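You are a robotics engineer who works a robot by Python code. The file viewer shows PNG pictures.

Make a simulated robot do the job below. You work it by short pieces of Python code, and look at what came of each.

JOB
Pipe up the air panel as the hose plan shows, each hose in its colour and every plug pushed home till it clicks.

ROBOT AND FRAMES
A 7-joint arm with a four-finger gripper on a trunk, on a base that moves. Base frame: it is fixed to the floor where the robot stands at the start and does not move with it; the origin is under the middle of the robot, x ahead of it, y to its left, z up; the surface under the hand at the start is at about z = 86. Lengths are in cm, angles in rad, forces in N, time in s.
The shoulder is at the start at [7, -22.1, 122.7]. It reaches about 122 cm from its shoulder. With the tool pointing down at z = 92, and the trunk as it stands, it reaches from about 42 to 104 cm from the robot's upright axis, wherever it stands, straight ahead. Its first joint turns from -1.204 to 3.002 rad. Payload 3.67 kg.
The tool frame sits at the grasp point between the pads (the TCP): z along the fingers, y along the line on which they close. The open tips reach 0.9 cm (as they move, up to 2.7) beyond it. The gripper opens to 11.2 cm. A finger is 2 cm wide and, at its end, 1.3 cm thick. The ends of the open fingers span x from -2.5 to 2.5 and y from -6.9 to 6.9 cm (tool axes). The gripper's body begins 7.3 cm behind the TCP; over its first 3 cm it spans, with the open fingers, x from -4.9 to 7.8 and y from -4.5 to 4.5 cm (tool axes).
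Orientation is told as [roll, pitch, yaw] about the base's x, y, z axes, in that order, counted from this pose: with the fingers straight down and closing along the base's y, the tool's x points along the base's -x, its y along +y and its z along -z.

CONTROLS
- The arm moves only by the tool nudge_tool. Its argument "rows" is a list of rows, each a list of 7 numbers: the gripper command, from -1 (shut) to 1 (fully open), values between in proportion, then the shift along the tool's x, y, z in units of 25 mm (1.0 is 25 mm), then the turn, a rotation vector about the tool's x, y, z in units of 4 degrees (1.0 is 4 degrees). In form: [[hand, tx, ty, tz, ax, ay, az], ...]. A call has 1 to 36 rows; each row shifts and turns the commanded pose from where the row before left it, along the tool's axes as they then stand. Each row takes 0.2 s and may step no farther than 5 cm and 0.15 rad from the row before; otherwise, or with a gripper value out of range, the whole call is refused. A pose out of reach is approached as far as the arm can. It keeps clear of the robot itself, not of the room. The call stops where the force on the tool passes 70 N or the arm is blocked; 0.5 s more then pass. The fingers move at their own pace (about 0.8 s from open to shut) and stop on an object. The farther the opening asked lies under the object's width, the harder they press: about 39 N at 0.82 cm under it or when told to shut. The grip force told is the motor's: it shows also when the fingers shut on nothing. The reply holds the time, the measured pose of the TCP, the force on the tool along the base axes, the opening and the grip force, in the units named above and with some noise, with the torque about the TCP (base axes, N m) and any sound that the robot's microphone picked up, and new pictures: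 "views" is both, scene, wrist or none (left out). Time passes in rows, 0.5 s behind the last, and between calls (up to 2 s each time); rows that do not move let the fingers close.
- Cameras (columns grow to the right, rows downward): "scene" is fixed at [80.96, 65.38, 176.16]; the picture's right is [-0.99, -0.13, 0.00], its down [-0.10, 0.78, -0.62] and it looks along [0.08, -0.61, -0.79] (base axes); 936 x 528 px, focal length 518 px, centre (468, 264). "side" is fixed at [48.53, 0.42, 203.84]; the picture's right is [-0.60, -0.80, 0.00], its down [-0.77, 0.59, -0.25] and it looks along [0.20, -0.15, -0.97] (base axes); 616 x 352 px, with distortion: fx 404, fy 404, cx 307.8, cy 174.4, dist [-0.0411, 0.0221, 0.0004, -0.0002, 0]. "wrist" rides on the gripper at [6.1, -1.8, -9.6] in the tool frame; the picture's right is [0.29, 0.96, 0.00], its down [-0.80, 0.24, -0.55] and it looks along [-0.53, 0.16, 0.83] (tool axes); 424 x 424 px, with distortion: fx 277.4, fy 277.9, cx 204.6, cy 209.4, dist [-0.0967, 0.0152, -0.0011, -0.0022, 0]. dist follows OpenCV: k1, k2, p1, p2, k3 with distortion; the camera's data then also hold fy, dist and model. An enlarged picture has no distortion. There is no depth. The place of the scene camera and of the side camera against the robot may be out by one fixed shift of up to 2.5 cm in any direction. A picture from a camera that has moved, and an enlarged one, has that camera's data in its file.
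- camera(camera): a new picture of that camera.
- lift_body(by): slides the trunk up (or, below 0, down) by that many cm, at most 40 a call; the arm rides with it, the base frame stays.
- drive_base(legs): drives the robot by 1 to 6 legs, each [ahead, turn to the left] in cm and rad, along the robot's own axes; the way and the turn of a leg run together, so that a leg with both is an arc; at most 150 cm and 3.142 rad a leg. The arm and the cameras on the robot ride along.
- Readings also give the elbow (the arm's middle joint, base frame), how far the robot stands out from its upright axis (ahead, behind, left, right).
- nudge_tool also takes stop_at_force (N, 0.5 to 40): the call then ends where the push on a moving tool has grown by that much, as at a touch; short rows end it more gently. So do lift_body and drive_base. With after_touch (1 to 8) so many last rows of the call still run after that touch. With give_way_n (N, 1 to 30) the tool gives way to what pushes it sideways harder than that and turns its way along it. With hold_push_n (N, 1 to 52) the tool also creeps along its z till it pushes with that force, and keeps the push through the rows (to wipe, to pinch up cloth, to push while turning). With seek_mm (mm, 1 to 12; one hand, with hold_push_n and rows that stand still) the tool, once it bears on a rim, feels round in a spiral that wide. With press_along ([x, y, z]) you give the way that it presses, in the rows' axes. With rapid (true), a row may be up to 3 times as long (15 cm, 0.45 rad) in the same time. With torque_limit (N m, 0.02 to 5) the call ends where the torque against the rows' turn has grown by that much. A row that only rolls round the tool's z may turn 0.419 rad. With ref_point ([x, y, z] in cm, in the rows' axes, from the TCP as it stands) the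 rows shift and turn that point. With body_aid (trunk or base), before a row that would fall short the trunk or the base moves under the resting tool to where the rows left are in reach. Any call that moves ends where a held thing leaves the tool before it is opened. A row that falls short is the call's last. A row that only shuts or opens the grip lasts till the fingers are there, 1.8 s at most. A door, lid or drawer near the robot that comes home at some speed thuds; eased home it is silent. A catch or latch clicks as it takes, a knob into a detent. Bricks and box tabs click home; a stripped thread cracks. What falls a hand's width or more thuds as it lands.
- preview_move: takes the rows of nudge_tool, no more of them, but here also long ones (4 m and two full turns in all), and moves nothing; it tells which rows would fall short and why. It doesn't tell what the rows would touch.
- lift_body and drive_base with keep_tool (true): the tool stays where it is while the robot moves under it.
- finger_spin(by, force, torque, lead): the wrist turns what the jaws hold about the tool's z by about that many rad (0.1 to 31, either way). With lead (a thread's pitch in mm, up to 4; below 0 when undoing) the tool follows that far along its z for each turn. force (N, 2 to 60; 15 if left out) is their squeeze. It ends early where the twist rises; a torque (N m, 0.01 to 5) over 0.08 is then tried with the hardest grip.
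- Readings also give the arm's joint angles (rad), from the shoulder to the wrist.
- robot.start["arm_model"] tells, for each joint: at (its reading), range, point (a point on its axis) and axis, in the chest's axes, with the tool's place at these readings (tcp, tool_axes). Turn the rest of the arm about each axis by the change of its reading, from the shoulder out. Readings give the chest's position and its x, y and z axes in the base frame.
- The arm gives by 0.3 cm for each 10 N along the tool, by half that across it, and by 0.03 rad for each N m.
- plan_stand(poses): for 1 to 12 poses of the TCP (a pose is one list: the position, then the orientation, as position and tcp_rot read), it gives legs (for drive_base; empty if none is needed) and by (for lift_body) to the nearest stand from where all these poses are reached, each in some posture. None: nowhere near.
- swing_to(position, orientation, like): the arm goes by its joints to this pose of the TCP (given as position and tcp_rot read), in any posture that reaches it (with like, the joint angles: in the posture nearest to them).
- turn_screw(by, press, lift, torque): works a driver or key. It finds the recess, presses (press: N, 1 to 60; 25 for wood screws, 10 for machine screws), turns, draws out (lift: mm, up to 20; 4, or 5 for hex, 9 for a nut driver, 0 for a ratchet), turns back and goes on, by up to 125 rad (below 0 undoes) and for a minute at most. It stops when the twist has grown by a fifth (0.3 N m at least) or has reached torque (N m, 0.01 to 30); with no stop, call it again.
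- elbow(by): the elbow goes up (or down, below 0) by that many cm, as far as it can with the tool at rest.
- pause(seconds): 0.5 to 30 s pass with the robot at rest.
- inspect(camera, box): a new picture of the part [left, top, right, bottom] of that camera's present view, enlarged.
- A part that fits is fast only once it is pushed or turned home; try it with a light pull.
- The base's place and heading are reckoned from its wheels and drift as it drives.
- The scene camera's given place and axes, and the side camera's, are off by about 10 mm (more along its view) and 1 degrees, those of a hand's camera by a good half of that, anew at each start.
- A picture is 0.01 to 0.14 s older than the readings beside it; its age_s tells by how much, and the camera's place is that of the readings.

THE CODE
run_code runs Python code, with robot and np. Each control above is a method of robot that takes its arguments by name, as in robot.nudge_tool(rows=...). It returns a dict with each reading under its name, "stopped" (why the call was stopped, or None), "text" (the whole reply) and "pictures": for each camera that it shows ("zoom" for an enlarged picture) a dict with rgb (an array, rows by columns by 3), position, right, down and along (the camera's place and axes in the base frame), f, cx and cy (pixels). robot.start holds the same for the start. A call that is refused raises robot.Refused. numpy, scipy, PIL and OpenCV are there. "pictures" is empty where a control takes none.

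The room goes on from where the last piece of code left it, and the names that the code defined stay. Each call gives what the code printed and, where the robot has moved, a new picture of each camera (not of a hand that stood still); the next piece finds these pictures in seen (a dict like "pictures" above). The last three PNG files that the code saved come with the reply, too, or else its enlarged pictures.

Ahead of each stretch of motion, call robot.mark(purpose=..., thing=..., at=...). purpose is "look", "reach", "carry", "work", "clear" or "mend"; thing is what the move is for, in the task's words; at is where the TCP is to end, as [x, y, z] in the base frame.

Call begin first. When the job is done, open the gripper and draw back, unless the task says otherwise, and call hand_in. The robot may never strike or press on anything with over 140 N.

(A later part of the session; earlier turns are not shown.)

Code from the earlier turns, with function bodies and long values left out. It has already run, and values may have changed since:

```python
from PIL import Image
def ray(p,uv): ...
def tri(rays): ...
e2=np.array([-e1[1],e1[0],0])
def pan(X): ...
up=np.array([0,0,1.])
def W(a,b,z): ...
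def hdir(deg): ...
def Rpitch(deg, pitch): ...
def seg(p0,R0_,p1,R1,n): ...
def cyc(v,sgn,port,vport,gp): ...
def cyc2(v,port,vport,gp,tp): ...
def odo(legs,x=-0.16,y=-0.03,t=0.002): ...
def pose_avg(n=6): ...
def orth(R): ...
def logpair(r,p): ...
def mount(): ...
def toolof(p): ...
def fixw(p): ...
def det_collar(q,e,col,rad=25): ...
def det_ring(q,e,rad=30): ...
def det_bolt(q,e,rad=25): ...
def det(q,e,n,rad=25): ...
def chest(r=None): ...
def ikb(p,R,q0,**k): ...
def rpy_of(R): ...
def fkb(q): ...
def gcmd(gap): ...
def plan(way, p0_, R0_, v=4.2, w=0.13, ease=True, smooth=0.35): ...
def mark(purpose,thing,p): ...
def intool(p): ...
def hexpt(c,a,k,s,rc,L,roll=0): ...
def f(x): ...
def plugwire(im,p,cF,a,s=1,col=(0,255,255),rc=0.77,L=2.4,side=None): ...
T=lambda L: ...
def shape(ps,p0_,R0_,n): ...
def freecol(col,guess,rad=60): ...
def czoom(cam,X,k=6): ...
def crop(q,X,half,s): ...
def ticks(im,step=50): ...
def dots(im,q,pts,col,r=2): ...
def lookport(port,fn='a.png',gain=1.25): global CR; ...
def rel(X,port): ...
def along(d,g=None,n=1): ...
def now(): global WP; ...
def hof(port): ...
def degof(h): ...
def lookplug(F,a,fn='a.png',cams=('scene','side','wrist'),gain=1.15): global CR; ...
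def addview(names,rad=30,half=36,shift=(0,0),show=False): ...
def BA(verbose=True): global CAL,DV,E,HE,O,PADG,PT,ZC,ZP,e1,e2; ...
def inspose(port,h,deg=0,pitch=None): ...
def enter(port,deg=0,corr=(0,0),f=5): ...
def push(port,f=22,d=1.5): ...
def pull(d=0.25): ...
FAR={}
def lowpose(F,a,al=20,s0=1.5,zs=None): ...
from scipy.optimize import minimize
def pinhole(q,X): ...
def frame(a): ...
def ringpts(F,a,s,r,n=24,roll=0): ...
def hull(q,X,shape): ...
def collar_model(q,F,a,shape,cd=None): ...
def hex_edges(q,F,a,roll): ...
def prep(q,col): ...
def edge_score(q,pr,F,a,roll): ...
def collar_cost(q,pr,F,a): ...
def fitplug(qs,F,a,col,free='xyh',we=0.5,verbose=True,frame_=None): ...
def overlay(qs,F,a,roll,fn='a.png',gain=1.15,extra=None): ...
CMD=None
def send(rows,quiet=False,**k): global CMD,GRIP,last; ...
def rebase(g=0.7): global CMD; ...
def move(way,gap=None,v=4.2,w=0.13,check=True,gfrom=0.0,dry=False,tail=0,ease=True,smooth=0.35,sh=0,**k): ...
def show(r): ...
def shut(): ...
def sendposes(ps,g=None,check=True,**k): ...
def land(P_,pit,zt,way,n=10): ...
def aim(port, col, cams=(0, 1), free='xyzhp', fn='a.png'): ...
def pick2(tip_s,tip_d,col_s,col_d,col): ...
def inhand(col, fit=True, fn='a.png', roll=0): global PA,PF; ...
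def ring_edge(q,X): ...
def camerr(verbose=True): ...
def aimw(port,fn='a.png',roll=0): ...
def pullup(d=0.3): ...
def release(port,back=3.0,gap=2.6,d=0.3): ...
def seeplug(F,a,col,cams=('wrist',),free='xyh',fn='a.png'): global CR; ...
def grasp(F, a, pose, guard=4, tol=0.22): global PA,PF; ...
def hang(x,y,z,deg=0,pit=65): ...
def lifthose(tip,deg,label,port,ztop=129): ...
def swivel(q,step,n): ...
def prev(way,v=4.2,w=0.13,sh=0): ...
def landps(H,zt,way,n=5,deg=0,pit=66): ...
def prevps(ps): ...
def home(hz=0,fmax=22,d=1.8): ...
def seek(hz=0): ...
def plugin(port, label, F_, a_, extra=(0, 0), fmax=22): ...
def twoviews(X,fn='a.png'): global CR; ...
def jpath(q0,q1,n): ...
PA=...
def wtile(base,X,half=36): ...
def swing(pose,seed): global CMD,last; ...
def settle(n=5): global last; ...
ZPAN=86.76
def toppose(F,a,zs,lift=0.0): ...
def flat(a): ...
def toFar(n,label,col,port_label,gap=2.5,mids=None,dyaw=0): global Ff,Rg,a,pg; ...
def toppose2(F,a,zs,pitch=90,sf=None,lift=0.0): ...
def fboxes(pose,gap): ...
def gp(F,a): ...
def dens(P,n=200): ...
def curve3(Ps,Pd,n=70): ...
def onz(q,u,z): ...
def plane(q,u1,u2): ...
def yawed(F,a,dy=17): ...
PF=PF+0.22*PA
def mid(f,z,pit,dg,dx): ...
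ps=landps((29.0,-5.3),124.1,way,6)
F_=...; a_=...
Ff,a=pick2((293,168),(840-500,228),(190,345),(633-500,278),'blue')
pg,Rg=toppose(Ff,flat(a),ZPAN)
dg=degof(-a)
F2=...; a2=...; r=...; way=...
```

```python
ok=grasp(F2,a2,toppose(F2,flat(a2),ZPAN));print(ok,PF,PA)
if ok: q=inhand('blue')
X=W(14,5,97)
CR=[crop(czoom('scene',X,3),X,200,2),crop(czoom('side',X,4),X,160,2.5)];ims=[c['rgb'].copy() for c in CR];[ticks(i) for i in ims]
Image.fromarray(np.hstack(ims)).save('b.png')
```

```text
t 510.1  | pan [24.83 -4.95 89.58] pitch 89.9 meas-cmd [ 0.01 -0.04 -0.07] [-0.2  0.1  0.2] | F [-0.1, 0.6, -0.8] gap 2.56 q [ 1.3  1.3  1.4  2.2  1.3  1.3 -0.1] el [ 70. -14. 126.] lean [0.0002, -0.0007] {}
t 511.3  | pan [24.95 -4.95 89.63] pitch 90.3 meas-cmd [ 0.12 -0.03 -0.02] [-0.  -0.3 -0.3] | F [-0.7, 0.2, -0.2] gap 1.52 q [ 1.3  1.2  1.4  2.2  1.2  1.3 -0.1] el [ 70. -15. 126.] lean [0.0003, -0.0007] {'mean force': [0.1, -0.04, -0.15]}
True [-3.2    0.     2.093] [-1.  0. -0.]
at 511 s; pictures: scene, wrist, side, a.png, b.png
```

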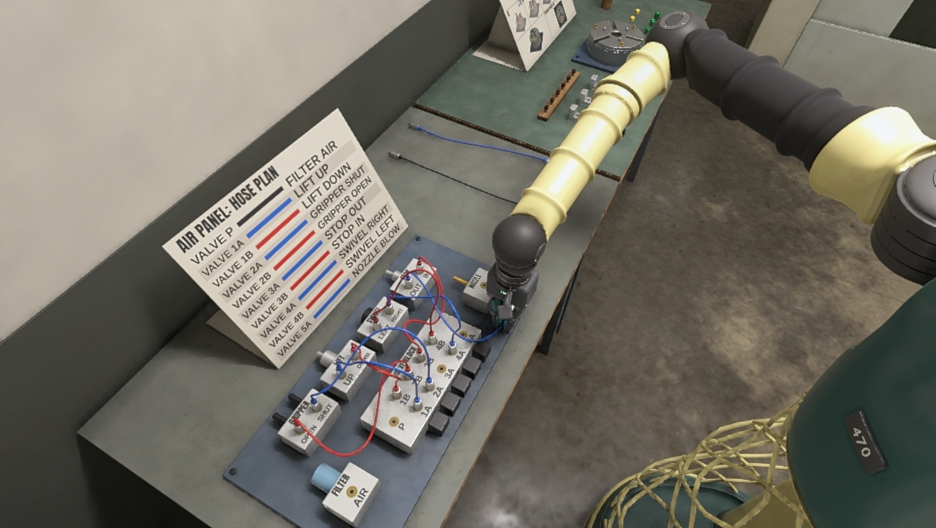

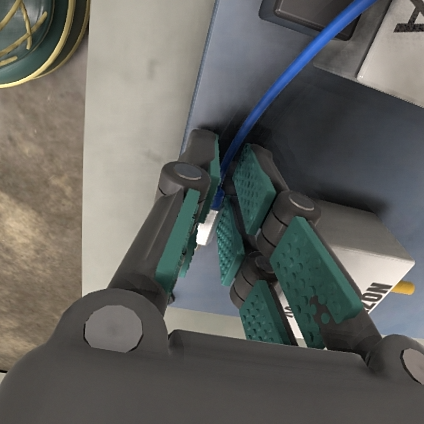

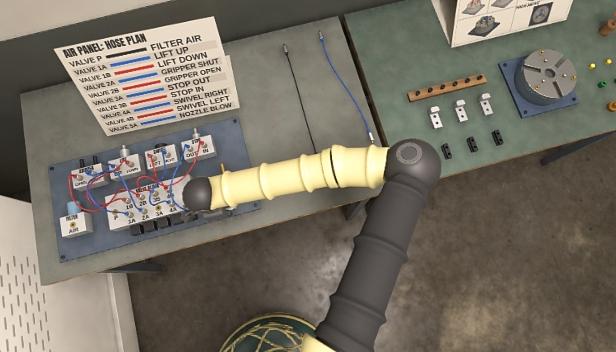

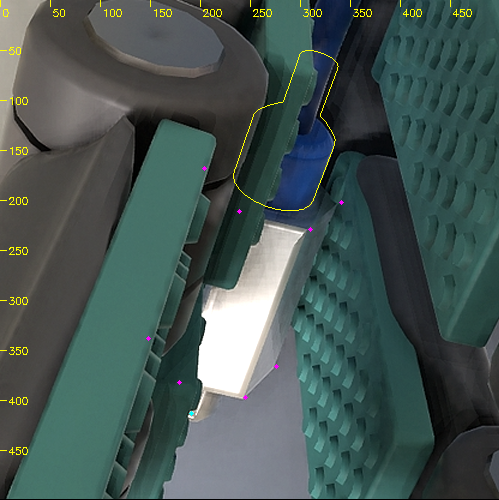

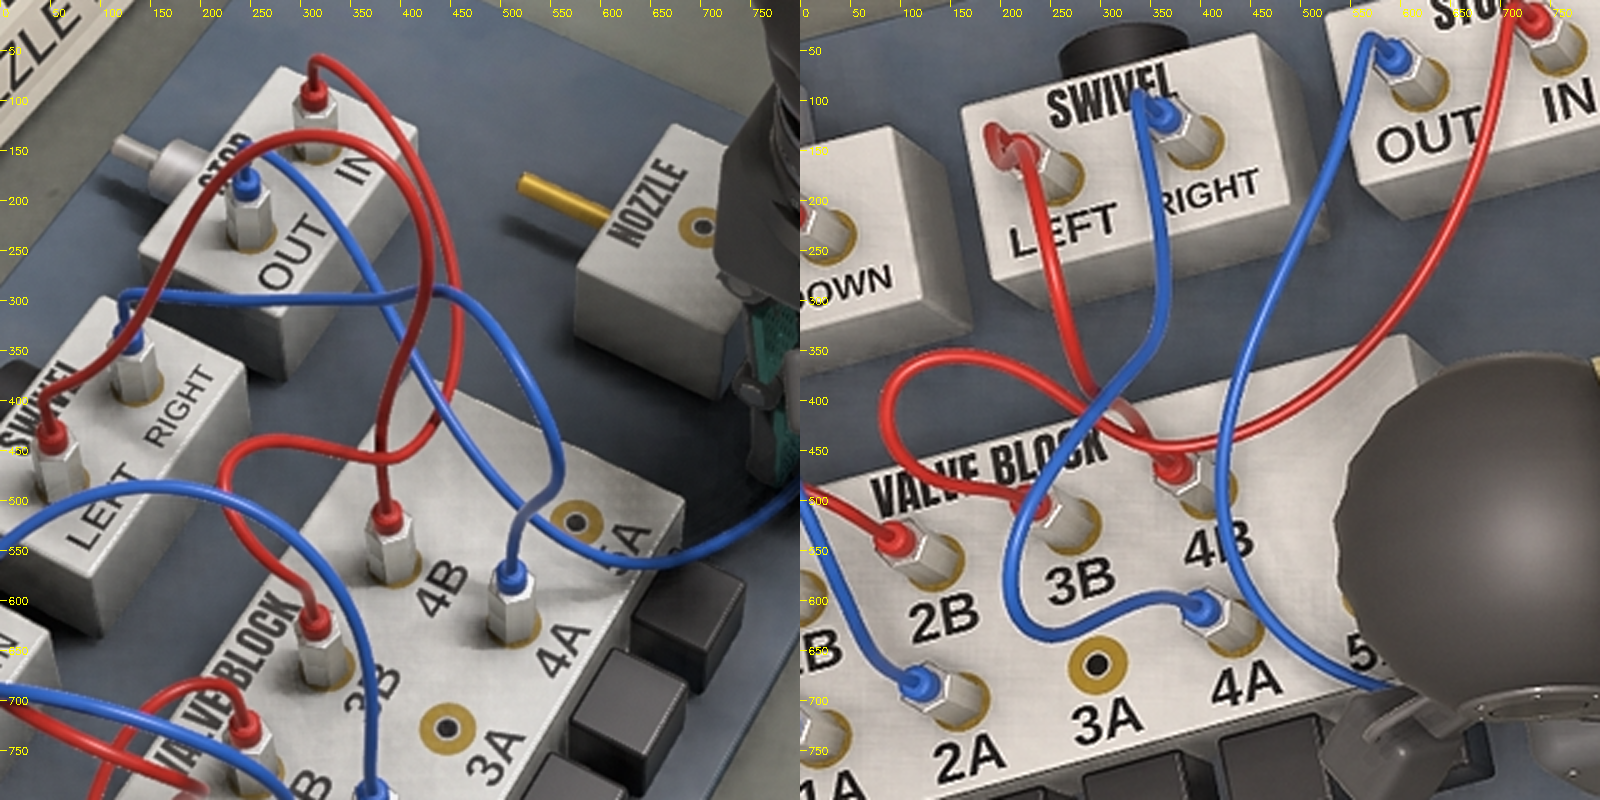

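```python
h4a=curve3([(130,335),(123,297),(200,297),(300,300),(380,298),(440,290),(490,325),(535,390),(558,460),(545,495),(520,520),(512,570)],
 [(360,115),(338,93),(348,170),(362,260),(355,335),(310,395),(250,475),(215,545),(212,605),(250,635),(310,612),(360,598),(400,605)])
print(h4a[::6].round(1))
```

```text
[[ 13.6  14.7  94.5]
 [ 13.8  13.6  96.6]
 [ 14.   11.5  97.8]
 [ 14.2   9.4  98.9]
 [ 14.4   7.3 100.2]
 [ 14.3   5.2 102. ]
 [ 13.7   3.3 104.4]
 [ 12.8   1.7 105.6]
 [ 11.9   0.3 106.3]
 [ 11.1  -1.1 106. ]
 [ 10.9  -1.9 104.1]
 [ 11.1  -1.3 100.9]
 [ 11.8  -0.2  97.2]]
at 511 s; pictures: none, as the robot has not moved
```

```python
p,R=CMD
mark('carry','blue hose to valve 3A',inspose('3A',0,12)[0])
way=[(p+4.5*up,R),(W(21,-4.5,99.5),Rpitch(66,66)),(W(13.5,-5.6,100),Rpitch(36,30)),(W(8.8,-4.6,99.3),Rpitch(15,10)),inspose('3A',3.8,12,2),inspose('3A',2.4,12)]
r=move(way,v=3.4,w=0.12,tail=1)
if r: F_,a_=aimw('3A')
```

```text
t 516.7  | pan [ 8.42 -2.04 96.56] pitch 0.2 meas-cmd [-0.02  0.   -0.01] [-0.3  0.1 -0.2] | F [0.1, 0.0, 0.6] gap 1.46 q [ 0.8  0.9  1.6  2.2 -0.7  1.6  1.8] el [ 59. -13. 108.] lean [0.0002, -0.0004] {}
[('STOP_IN', 24), ('SW_LEFT', 8), ('LIFT_DOWN', 15), ('3A', 24), ('LIFT_UP', 29), ('2A', 15), ('1B', 33), ('1A', 33), ('GR_SHUT', 33), ('P', 48), ('GR_OPEN', 31)] rms 0.14 mean 0.05
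face-port [ 0.1  -0.05  2.36] by cam [ 0.01 -0.03  2.37] by cmd [0.  0.  2.4]
at 517 s; pictures: scene, wrist, side, a.png
```

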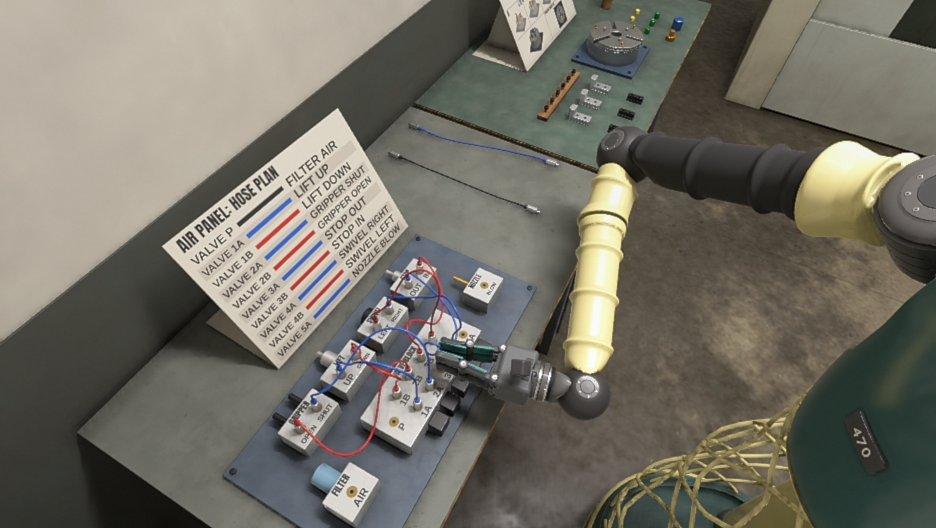

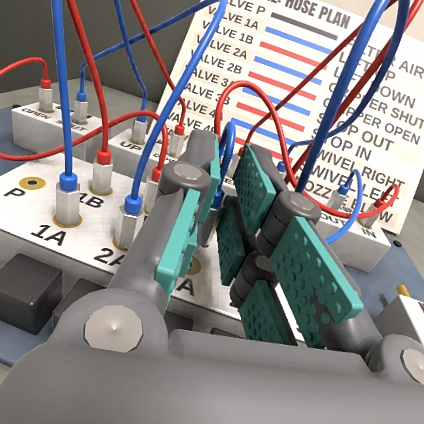

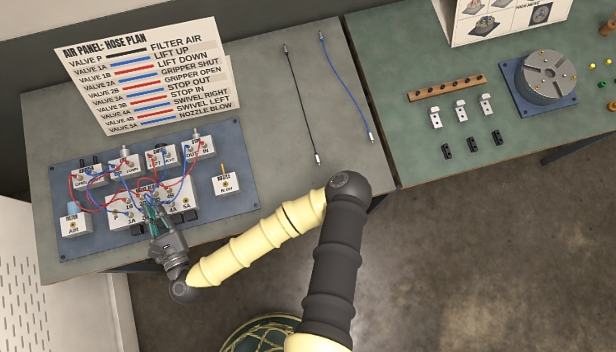

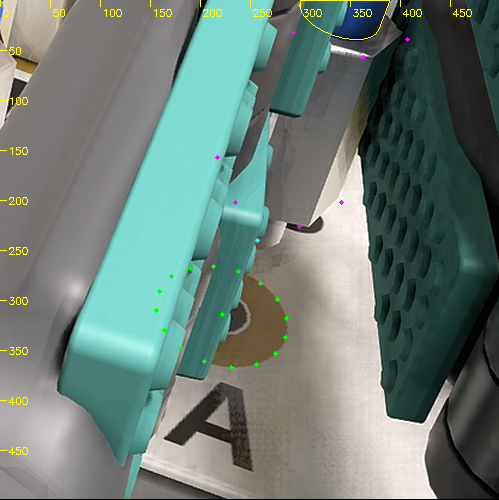

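```python
X=W(11,2,95)
CR=[crop(czoom('scene',X,5),X,200,2),crop(czoom('side',X,6),X,160,2.5)];ims=[c['rgb'].copy() for c in CR];[ticks(i) for i in ims]
Image.fromarray(np.hstack(ims)).save('b.png')
```

```text
at 517 s; pictures: b.png
```

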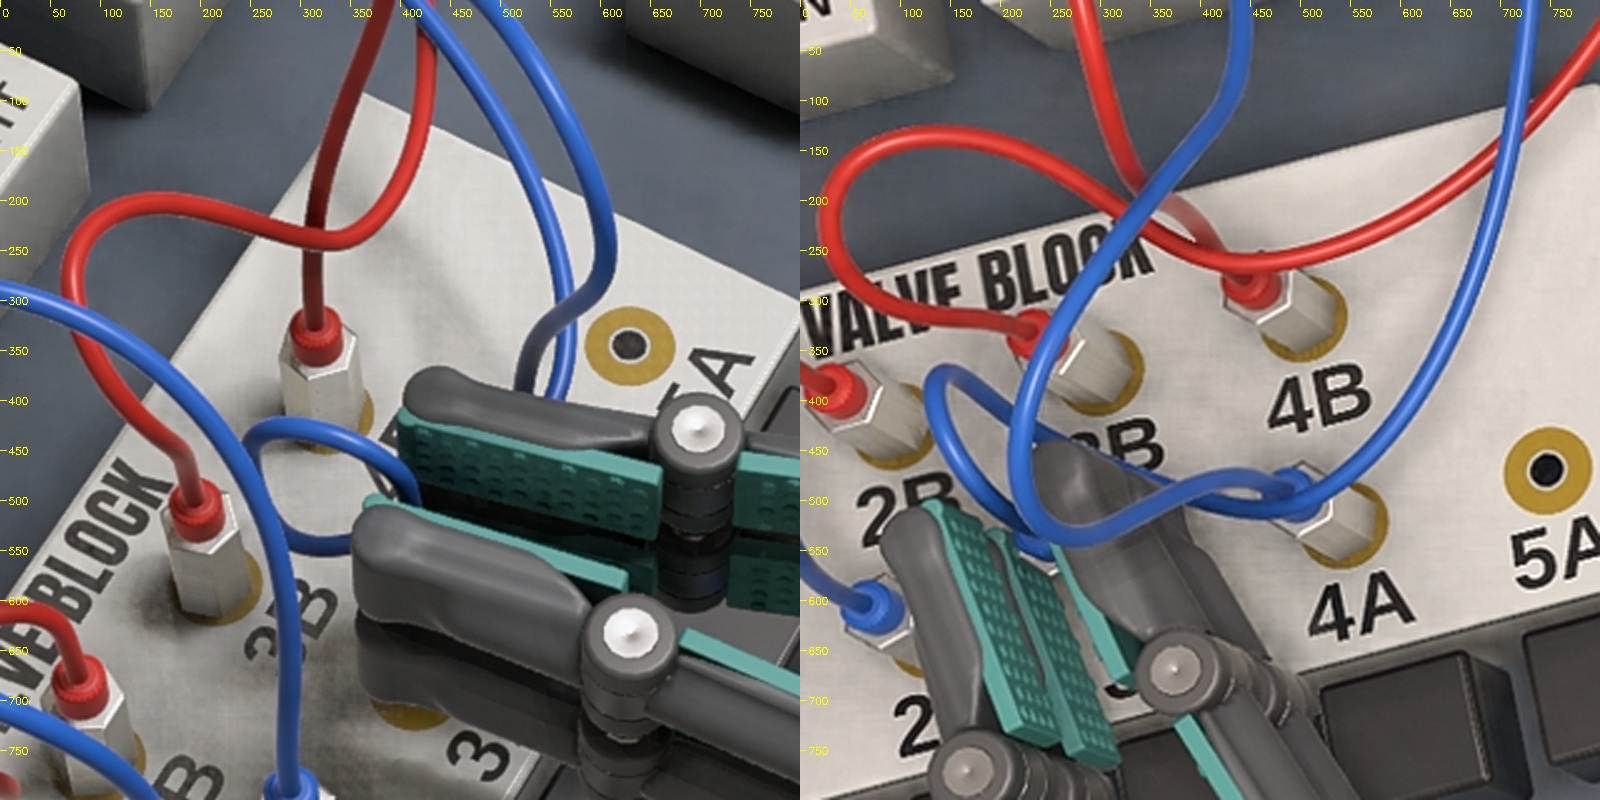

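```python
print(plugin('3A','valve 3A',F_,a_))
```

```text
t 518.6 stopped in row 7: the force on the tool chang | pan [ 8.36 -1.96 94.91] pitch 0.3 meas-cmd [0. 0. 0.] [-0.2  0.1 -0.1] | F [0.1, 1.5, -0.7] gap 1.46 q [ 0.8  0.9  1.6  2.2 -0.8  1.6  1.8] el [ 58. -14. 108.] lean [0.0002, -0.0003] {}
h at first touch 0.71
t 521.8 stopped in row 12: the force on the tool chan | pan [ 8.34 -2.04 93.98] pitch -0.7 meas-cmd [0. 0. 0.] [ 0.4  0.1 -0.1] | F [-2.1, 0.8, 1.1] gap 1.46 q [ 0.8  0.9  1.5  2.2 -0.8  1.6  1.8] el [ 58. -13. 108.] lean [-0.0001, -0.0003] {'heard': 'snap'}
h -0.22
t 522.8  | pan [ 8.28 -2.01 93.99] pitch 0.3 meas-cmd [-0.06  0.03 -0.3 ] [-0.6 -0.1 -0.1] | F [-1.1, 1.8, -7.9] gap 1.46 q [ 0.8  0.9  1.5  2.2 -0.8  1.6  1.8] el [ 58. -14. 108.] lean [0.0006, -0.0004] {'mean force': [-0.52, 1.71, -6.73]}
pull [-0.52, 1.71, -6.73] h -0.21
True
at 523 s; pictures: scene, wrist, side
```

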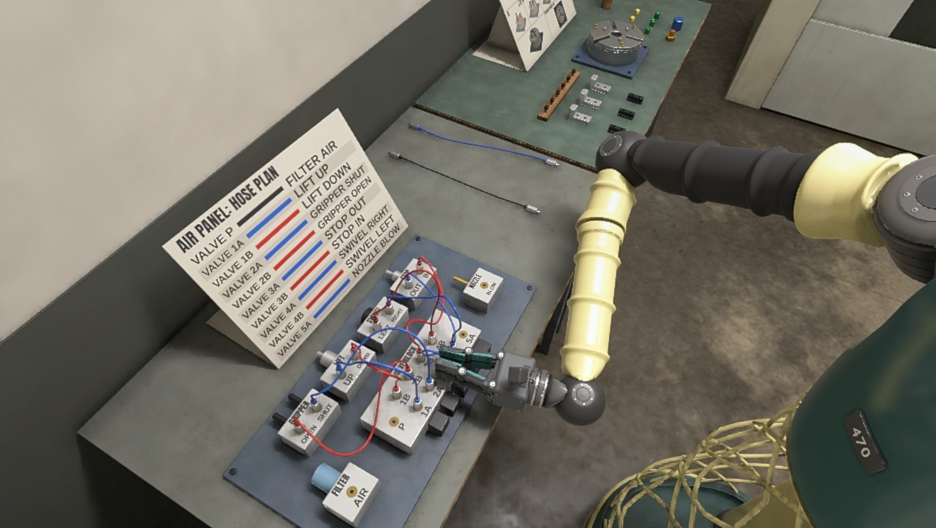

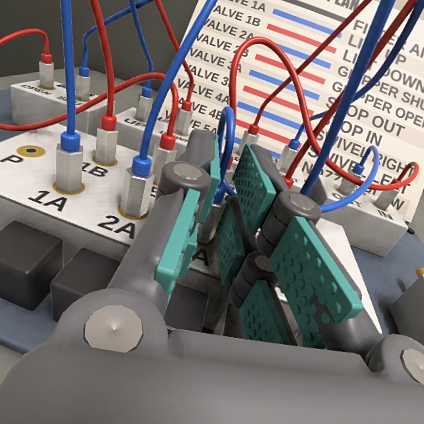

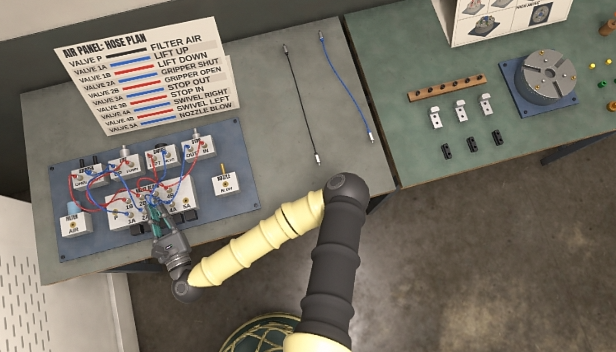

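```python
twoviews(W(55.9,41.5,86.7))
```

```text
at 523 s; pictures: a.png
```

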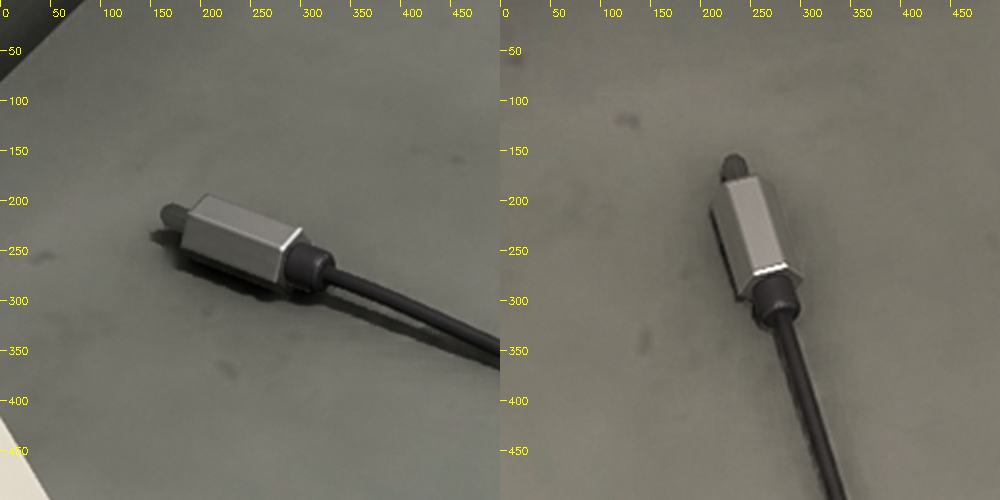

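```python
_fitplug=fitplug
def fitedge(qs,F,a,free='xyh',span=0.3,rolls=(-6,0,6)):
    prs=[prep(q,'black') for q in qs];b,c=frame(a)
    act=[i for i,k in enumerate('xyzhp') if k in free];n=len(act)
    def pose(y):
        x=np.zeros(5);x[act]=y[:n];aa=a+b*x[3]*0.1+c*x[4]*0.1;aa/=np.linalg.norm(aa);return F-a*1.2+a*x[0]+b*x[1]+c*x[2]+aa*1.2,aa
    def cost(y):
        F_,a_=pose(y);return -sum(edge_score(q,pr,F_,a_,y[-1]) for q,pr in zip(qs,prs))+0.15*y[:n]@y[:n]
    g=np.arange(-span,span+.01,0.06);C=[]
    for dx in g:
        for dy in g:
            for rl in np.radians(rolls):
                y=np.r_[dx,dy,np.zeros(n-2),rl];C.append((cost(y),y))
    C.sort(key=lambda t:t[0])
    nm=lambda y:minimize(cost,y,method='Nelder-Mead',options=dict(initial_simplex=np.vstack([y,y+.06*np.eye(len(y))]),xatol=.004,fatol=1e-3,maxfev=300))
    r_=min((nm(c_[1]) for c_ in C[:5]),key=lambda r:r.fun);F_,a_=pose(r_.x)
    print('edge fit',r_.x.round(2),[round(float(edge_score(q,pr,F_,a_,r_.x[-1])),2) for q,pr in zip(qs,prs)])
    return F_,a_,r_.x[-1]
def fitplug(qs,F,a,col,free='xyh',**k):
    return fitedge(qs,F,a,free,rolls=ROLLS) if col=='black' else _fitplug(qs,F,a,col,free=free,**k)
ROLLS=(-6,0,6)
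T_,e_=tri([ray(CR[0],(162,211)),ray(CR[1],(233,155))]);C_,e2_=tri([ray(CR[0],(322,273)),ray(CR[1],(278,310))]);a=flat(T_-C_);print(pan(T_),pan(C_),degof(a))
Ff=T_-0.97*a;Ff[2]=86.7
Fb,ab,rl=fitedge(CR,Ff,a,'xyzh');overlay(CR,Fb,ab,rl);print(pan(Fb),degof(ab));FAR['K']=(Fb,ab)
```

```text
[56.154 43.965 86.543] [56.141 39.901 86.615] -0.1881527339250364
edge fit [-0.04 -0.   -0.2   0.03  0.02] [1.01, 0.88]
[56.152 42.958 86.504] -0.3515786090529827
at 523 s; pictures: a.png
```

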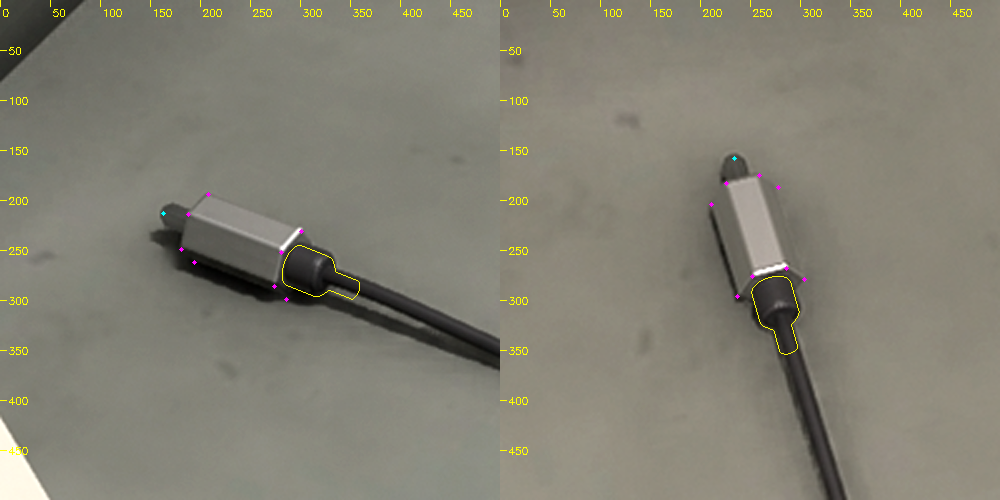

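```python
Fb=W(56.08,42.85,86.7);FAR['K']=(Fb,ab)
release('valve 3A',gap=2.4);p,R=CMD
Ff,a=FAR['K'];pg,Rg=lowpose(Ff,a);mark('reach','black hose for FILTER and P',pg)
way=[(p-R[:,2]*3.4+0.7*up,R),(W(15,-5.6,97),Rpitch(14,4)),(W(28,-2,100),Rpitch(12,12)),(W(52,19,100),Rpitch(3,21)),(pg-1.0*a+3.3*up,Rg)]
if move(way,v=4.2,sh=3,tail=2):
    settle(4);F2,a2=seeplug(Ff,a,'black')
```

```text
t 523.7  | pan [ 8.35 -2.04 93.88] pitch 0.0 meas-cmd [ 0.02 -0.   -0.11] [-0.3 -0.2  0.1] | F [0.3, 0.1, 1.0] gap 2.41 q [ 0.8  0.9  1.5  2.2 -0.8  1.6  1.8] el [ 58. -14. 108.] lean [0.0001, -0.0004] {'mean force': [-0.03, -0.18, 0.35]}
t 529.4  | pan [55.99 38.77 92.64] pitch 20.2 meas-cmd [-0.07  0.03 -0.01] [-0.2 -0.2  0. ] | F [0.3, 0.2, -0.8] gap 2.41 q [ 1.   1.4  1.7  1.5 -0.2  0.6  2. ] el [ 75. -20. 125.] lean [0.0018, -0.0165] {'mean force': [-0.03, -0.07, 0.42]}
lean -0.0132 [56.03 38.81 92.62]
lean -0.0114 [56.09 38.79 92.65]
lean -0.0115 [56.14 38.81 92.6 ]
edge fit [-0.11  0.01 -0.07 -0.02] [0.74]
[56.09 42.74 86.7 ] pin heading 0.0 dip -0.0
at 531 s; pictures: scene, wrist, side, a.png
```

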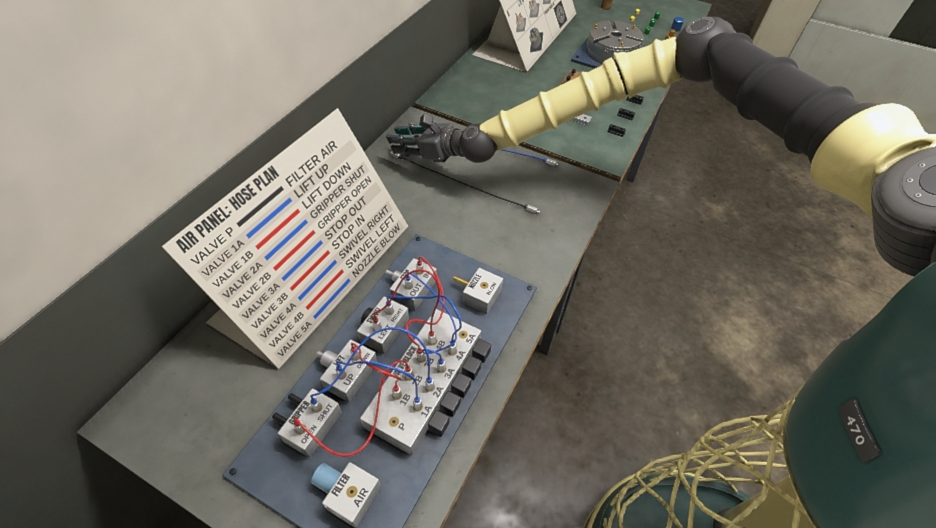

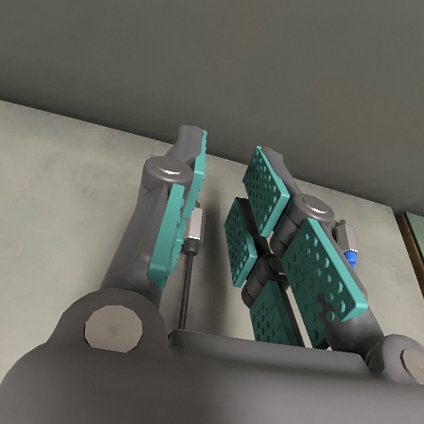

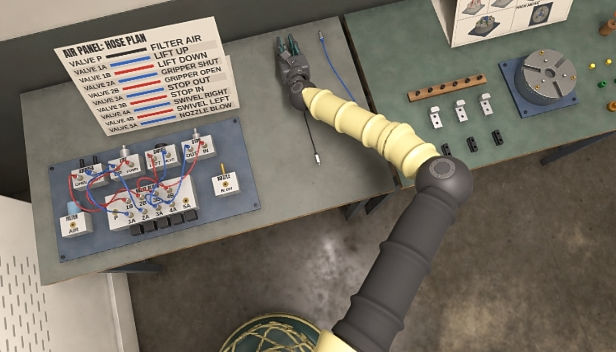

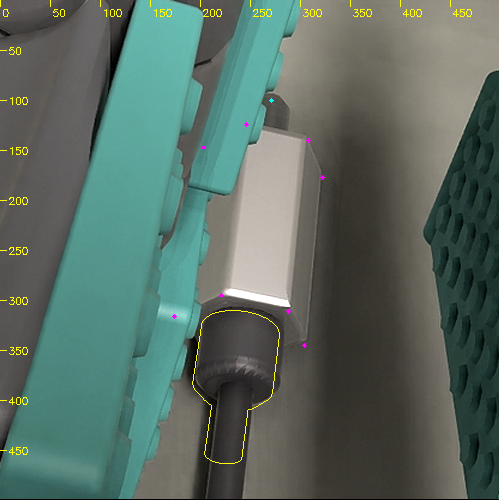

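```python
F2=F2+0.08*a2
ok=grasp(F2,a2,lowpose(F2,a2));print(ok,PF,PA)
if ok: q=inhand('black')
```

```text
t 532.8  | pan [56.04 39.62 89.48] pitch 20.2 meas-cmd [0.04 0.01 0.1 ] [-0.2 -0.2 -0.3] | F [1.2, 0.0, 0.2] gap 2.41 q [ 0.9  1.3  1.7  1.4 -0.3  0.5  2. ] el [ 73. -19. 123.] lean [0.0014, -0.013] {}
t 533.8  | pan [56.   39.67 89.43] pitch 20.4 meas-cmd [-0.01  0.06  0.06] [-0.4 -0.1 -0.1] | F [0.6, 0.3, 0.1] gap 1.5 q [ 0.9  1.3  1.7  1.4 -0.3  0.5  2. ] el [ 73. -19. 123.] lean [0.0014, -0.0121] {'mean force': [-0.1, -0.08, 0.17]}
True [-1.423  0.     3.824] [0.342 0.    0.94 ]
at 534 s; pictures: scene, wrist, side, a.png
```

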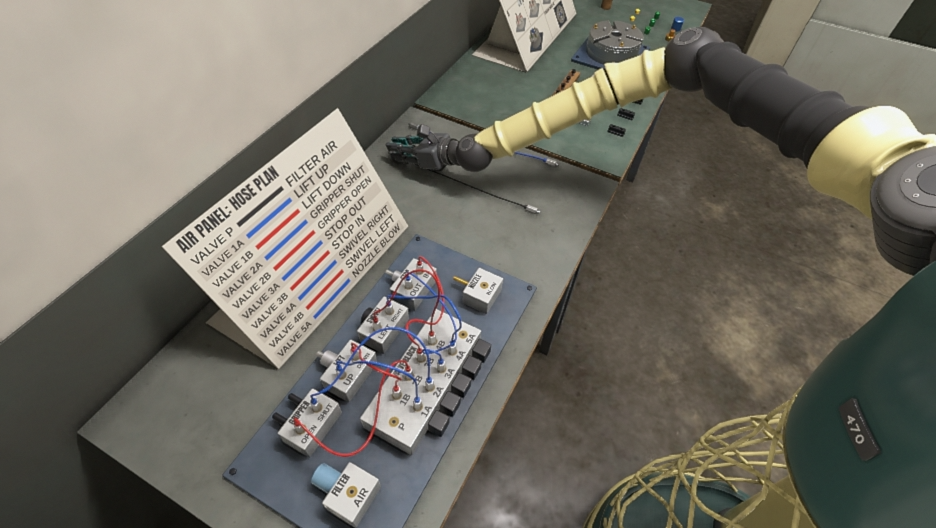

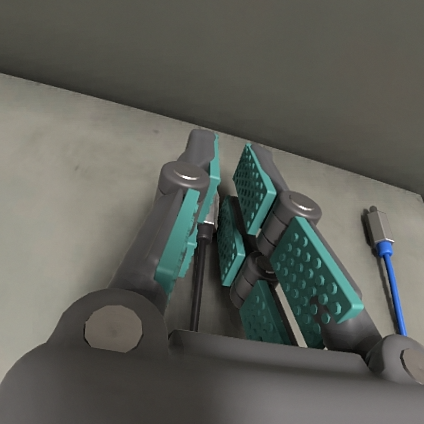

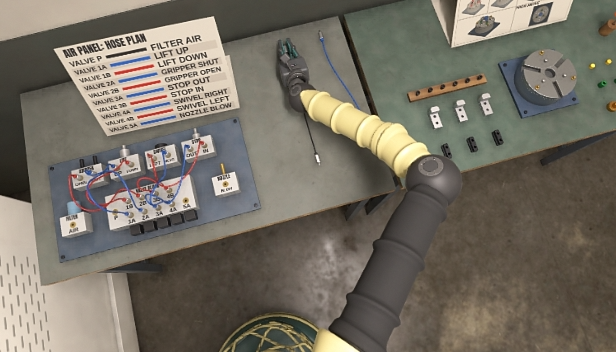

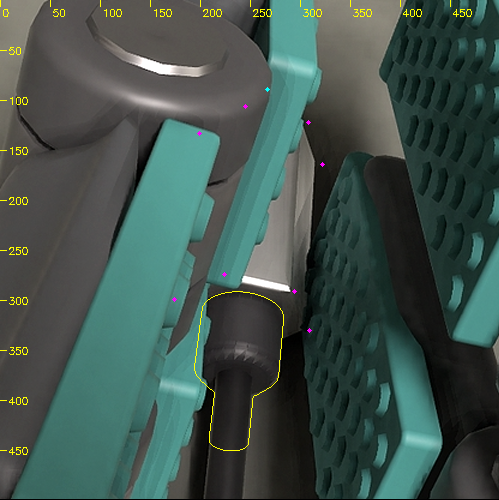

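```python
r=lifthose((56.0,0.3),0,'black hose to FILTER AIR','FILTER',ztop=128.6)
if r:
    r=move([hang(36,-8,128.6,0,66),hang(10,-8,128.6,0,66),hang(-2.5,-7.2,128.6,0,66),hang(-7.9,-4.6,128.6,0,66)],v=3.6,sh=6)
if r:
    X=W(-8,-4,93.5);twoviews(X,'a.png');twoviews(X,'b.png');twoviews(X,'c.png')
```

```text
t 539.6  | pan [ 56.35   7.66 128.48] pitch 65.1 meas-cmd [ 0.35  0.16 -0.12] [-0.1 -0.1 -0.2] | F [0.2, 0.5, -0.7] gap 1.5 q [1.4 1.8 2.1 2.1 1.5 1.5 0.7] el [ 85. -38. 136.] lean [0.0002, -0.0023] {}
t 545.1  | pan [ -7.69   2.74 128.41] pitch 65.9 meas-cmd [ 0.21  0.14 -0.19] [ 0.1 -0.   0.2] | F [0.4, -0.7, -1.1] gap 1.5 q [1.8 0.6 1.6 1.9 1.4 1.7 1.7] el [ 40.  -3. 144.] lean [0.0002, -0.0004] {}
at 546 s; pictures: scene, wrist, side, a.png, b.png, c.png
```

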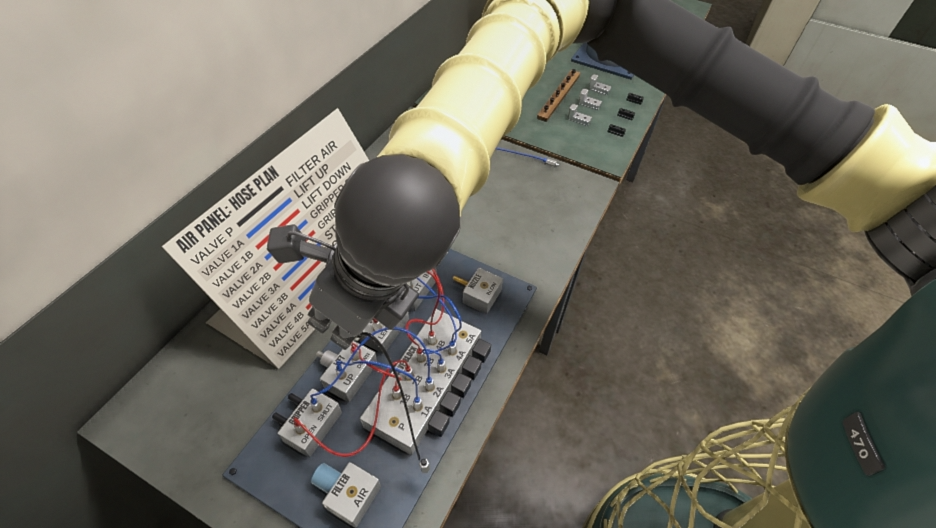

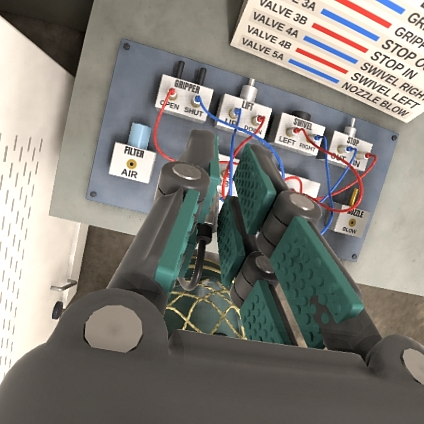

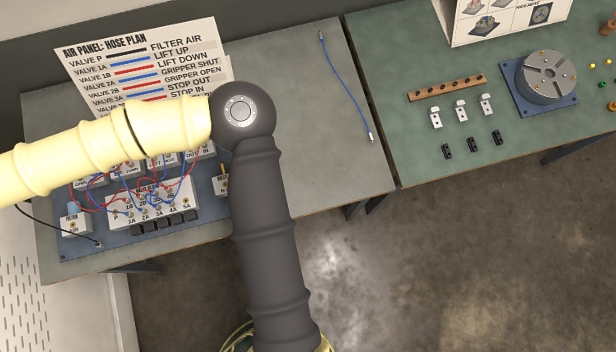

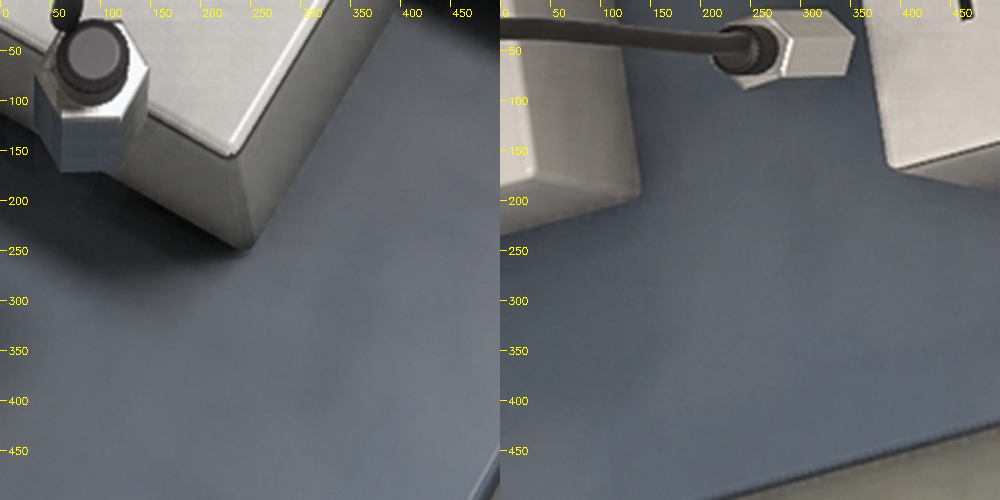

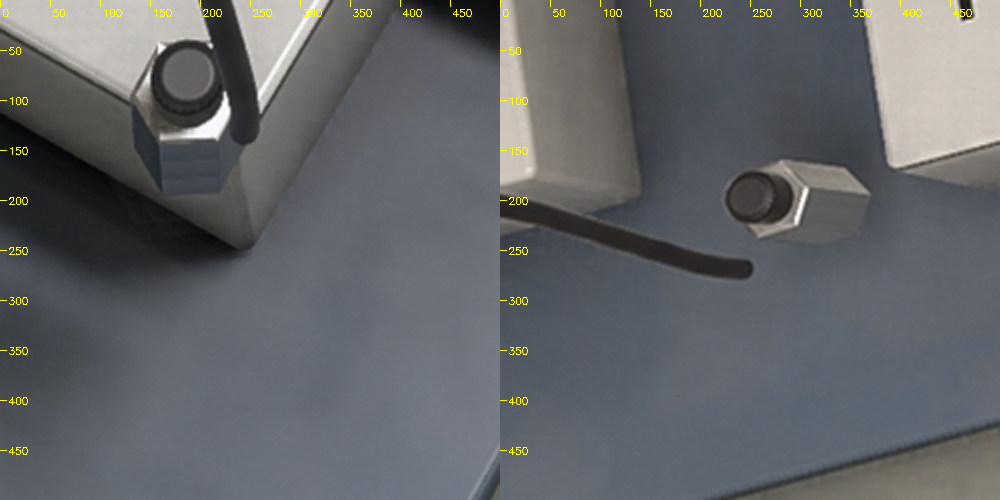

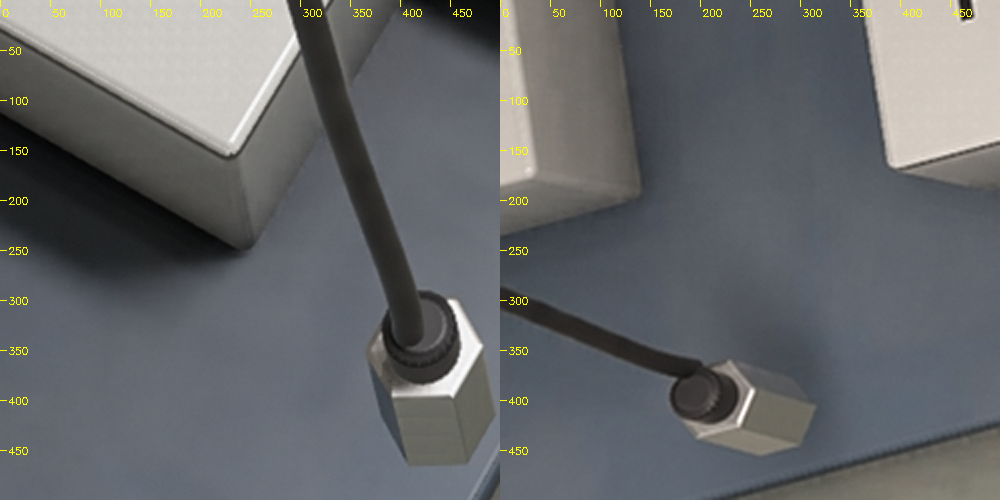

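```python
last=robot.pause(seconds=12);twoviews(X,'a.png');twoviews(X,'b.png')
```

```text
at 560 s; pictures: scene, wrist, side, a.png, b.png
```

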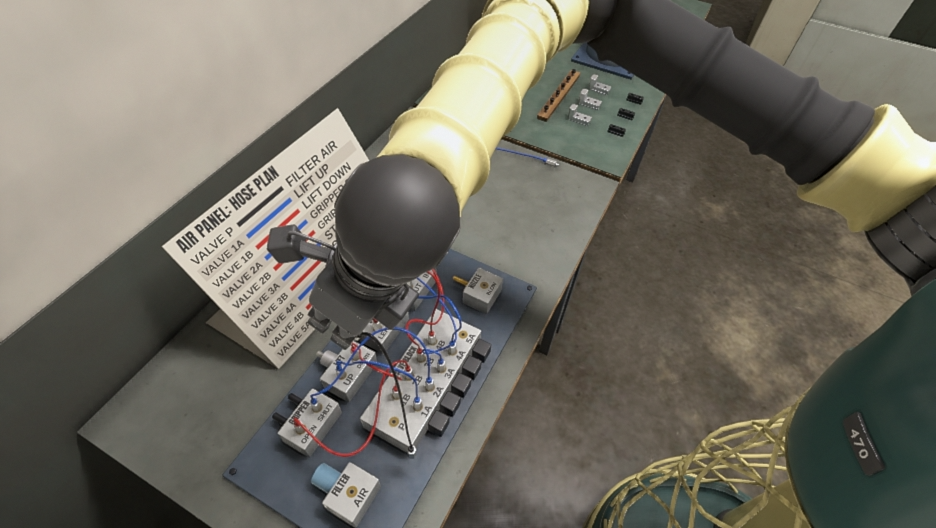

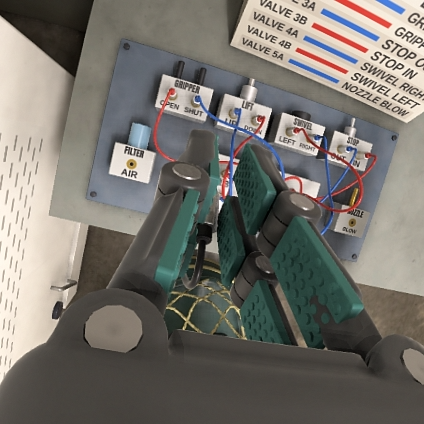

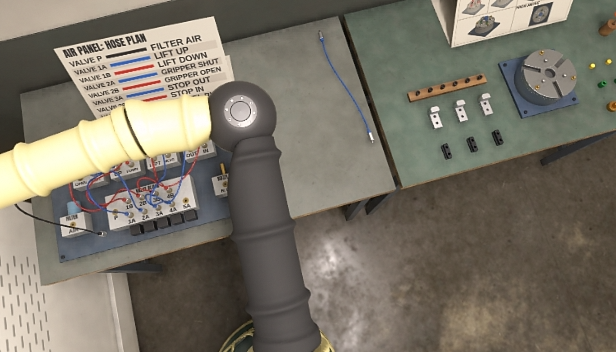

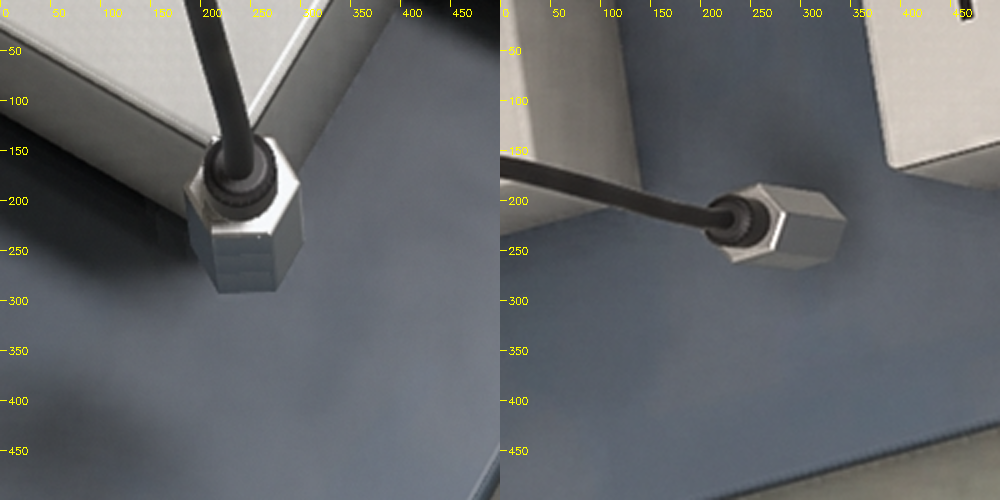

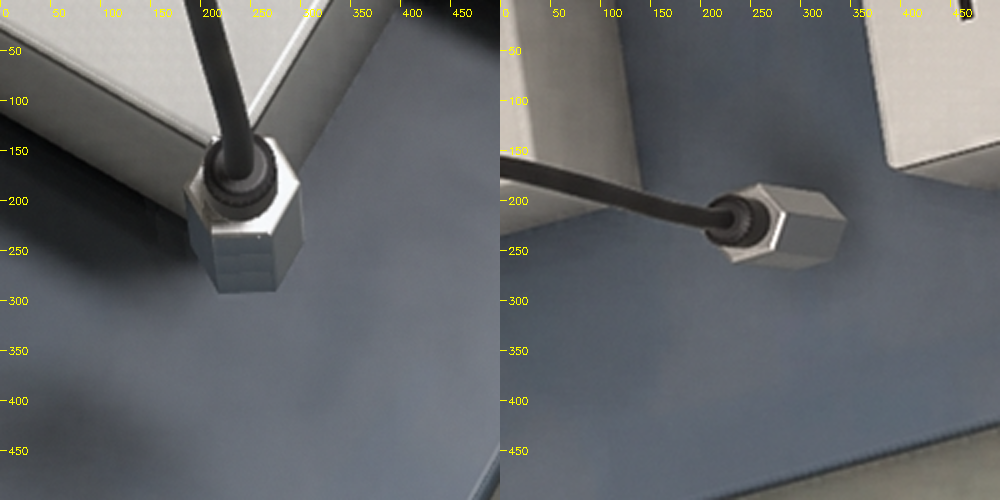

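```python
C_,e_=tri([ray(CR[0],(240,168)),ray(CR[1],(232,222))]);c=pan(C_);print(c,e_)
hx=-7.9+(-7.9-c[0]);hy=-4.6+(-3.9-c[1]);print(hx,hy)
way=[(W(-13.2,hy+7.2,121),Rpitch(0,69)),(W(-19.5,3.8,114.8),Rpitch(0,81)),(W(-21,7,107.5),Rpitch(0,97)),(W(-17.2,5.2,101.5),Rpitch(0,108)),inspose('FILTER',3.0)]
A_=hang(hx,hy,124.9,0,66);B_=hang(hx,hy,123.1,0,66)
ps=seg(*CMD,*A_,5)+seg(*A_,*B_,4)+plan(way,*B_,2.8,0.09,True,0.5)
print(len(ps),prevps(ps))
if abs(hx+7.9)<1.2 and abs(hy+4.6)<1.2:
    r=sendposes(ps)
    if r: F_,a_=aim('FILTER','black',free='xyz')
```

```text
[-7.549 -3.694 95.059] [np.float64(0.03308980496172499), np.float64(0.03308980496168039)]
-8.250752708195026 -4.805537404713261
24 every row is in reach
t 566.2  | pan [-16.42   4.44  96.94] pitch 109.9 meas-cmd [ 0.08  0.09 -0.12] [ 0.1 -0.3  0. ] | F [0.2, -0.1, -0.3] gap 1.5 q [1.4 0.4 1.6 1.3 1.8 1.6 1.3] el [ 29.  -2. 123.] lean [0.0003, -0.0002] {}
edge fit [ 0.23  0.14 -0.04  0.  ] [0.82, 0.64]
face-port [ 0.14 -0.04  2.77] tip [ 0.14 -0.04  1.8 ] tilt deg [-0.  0.] vs cmd [ 0.14 -0.04 -0.23]
at 566 s; pictures: scene, wrist, side, a.png
```

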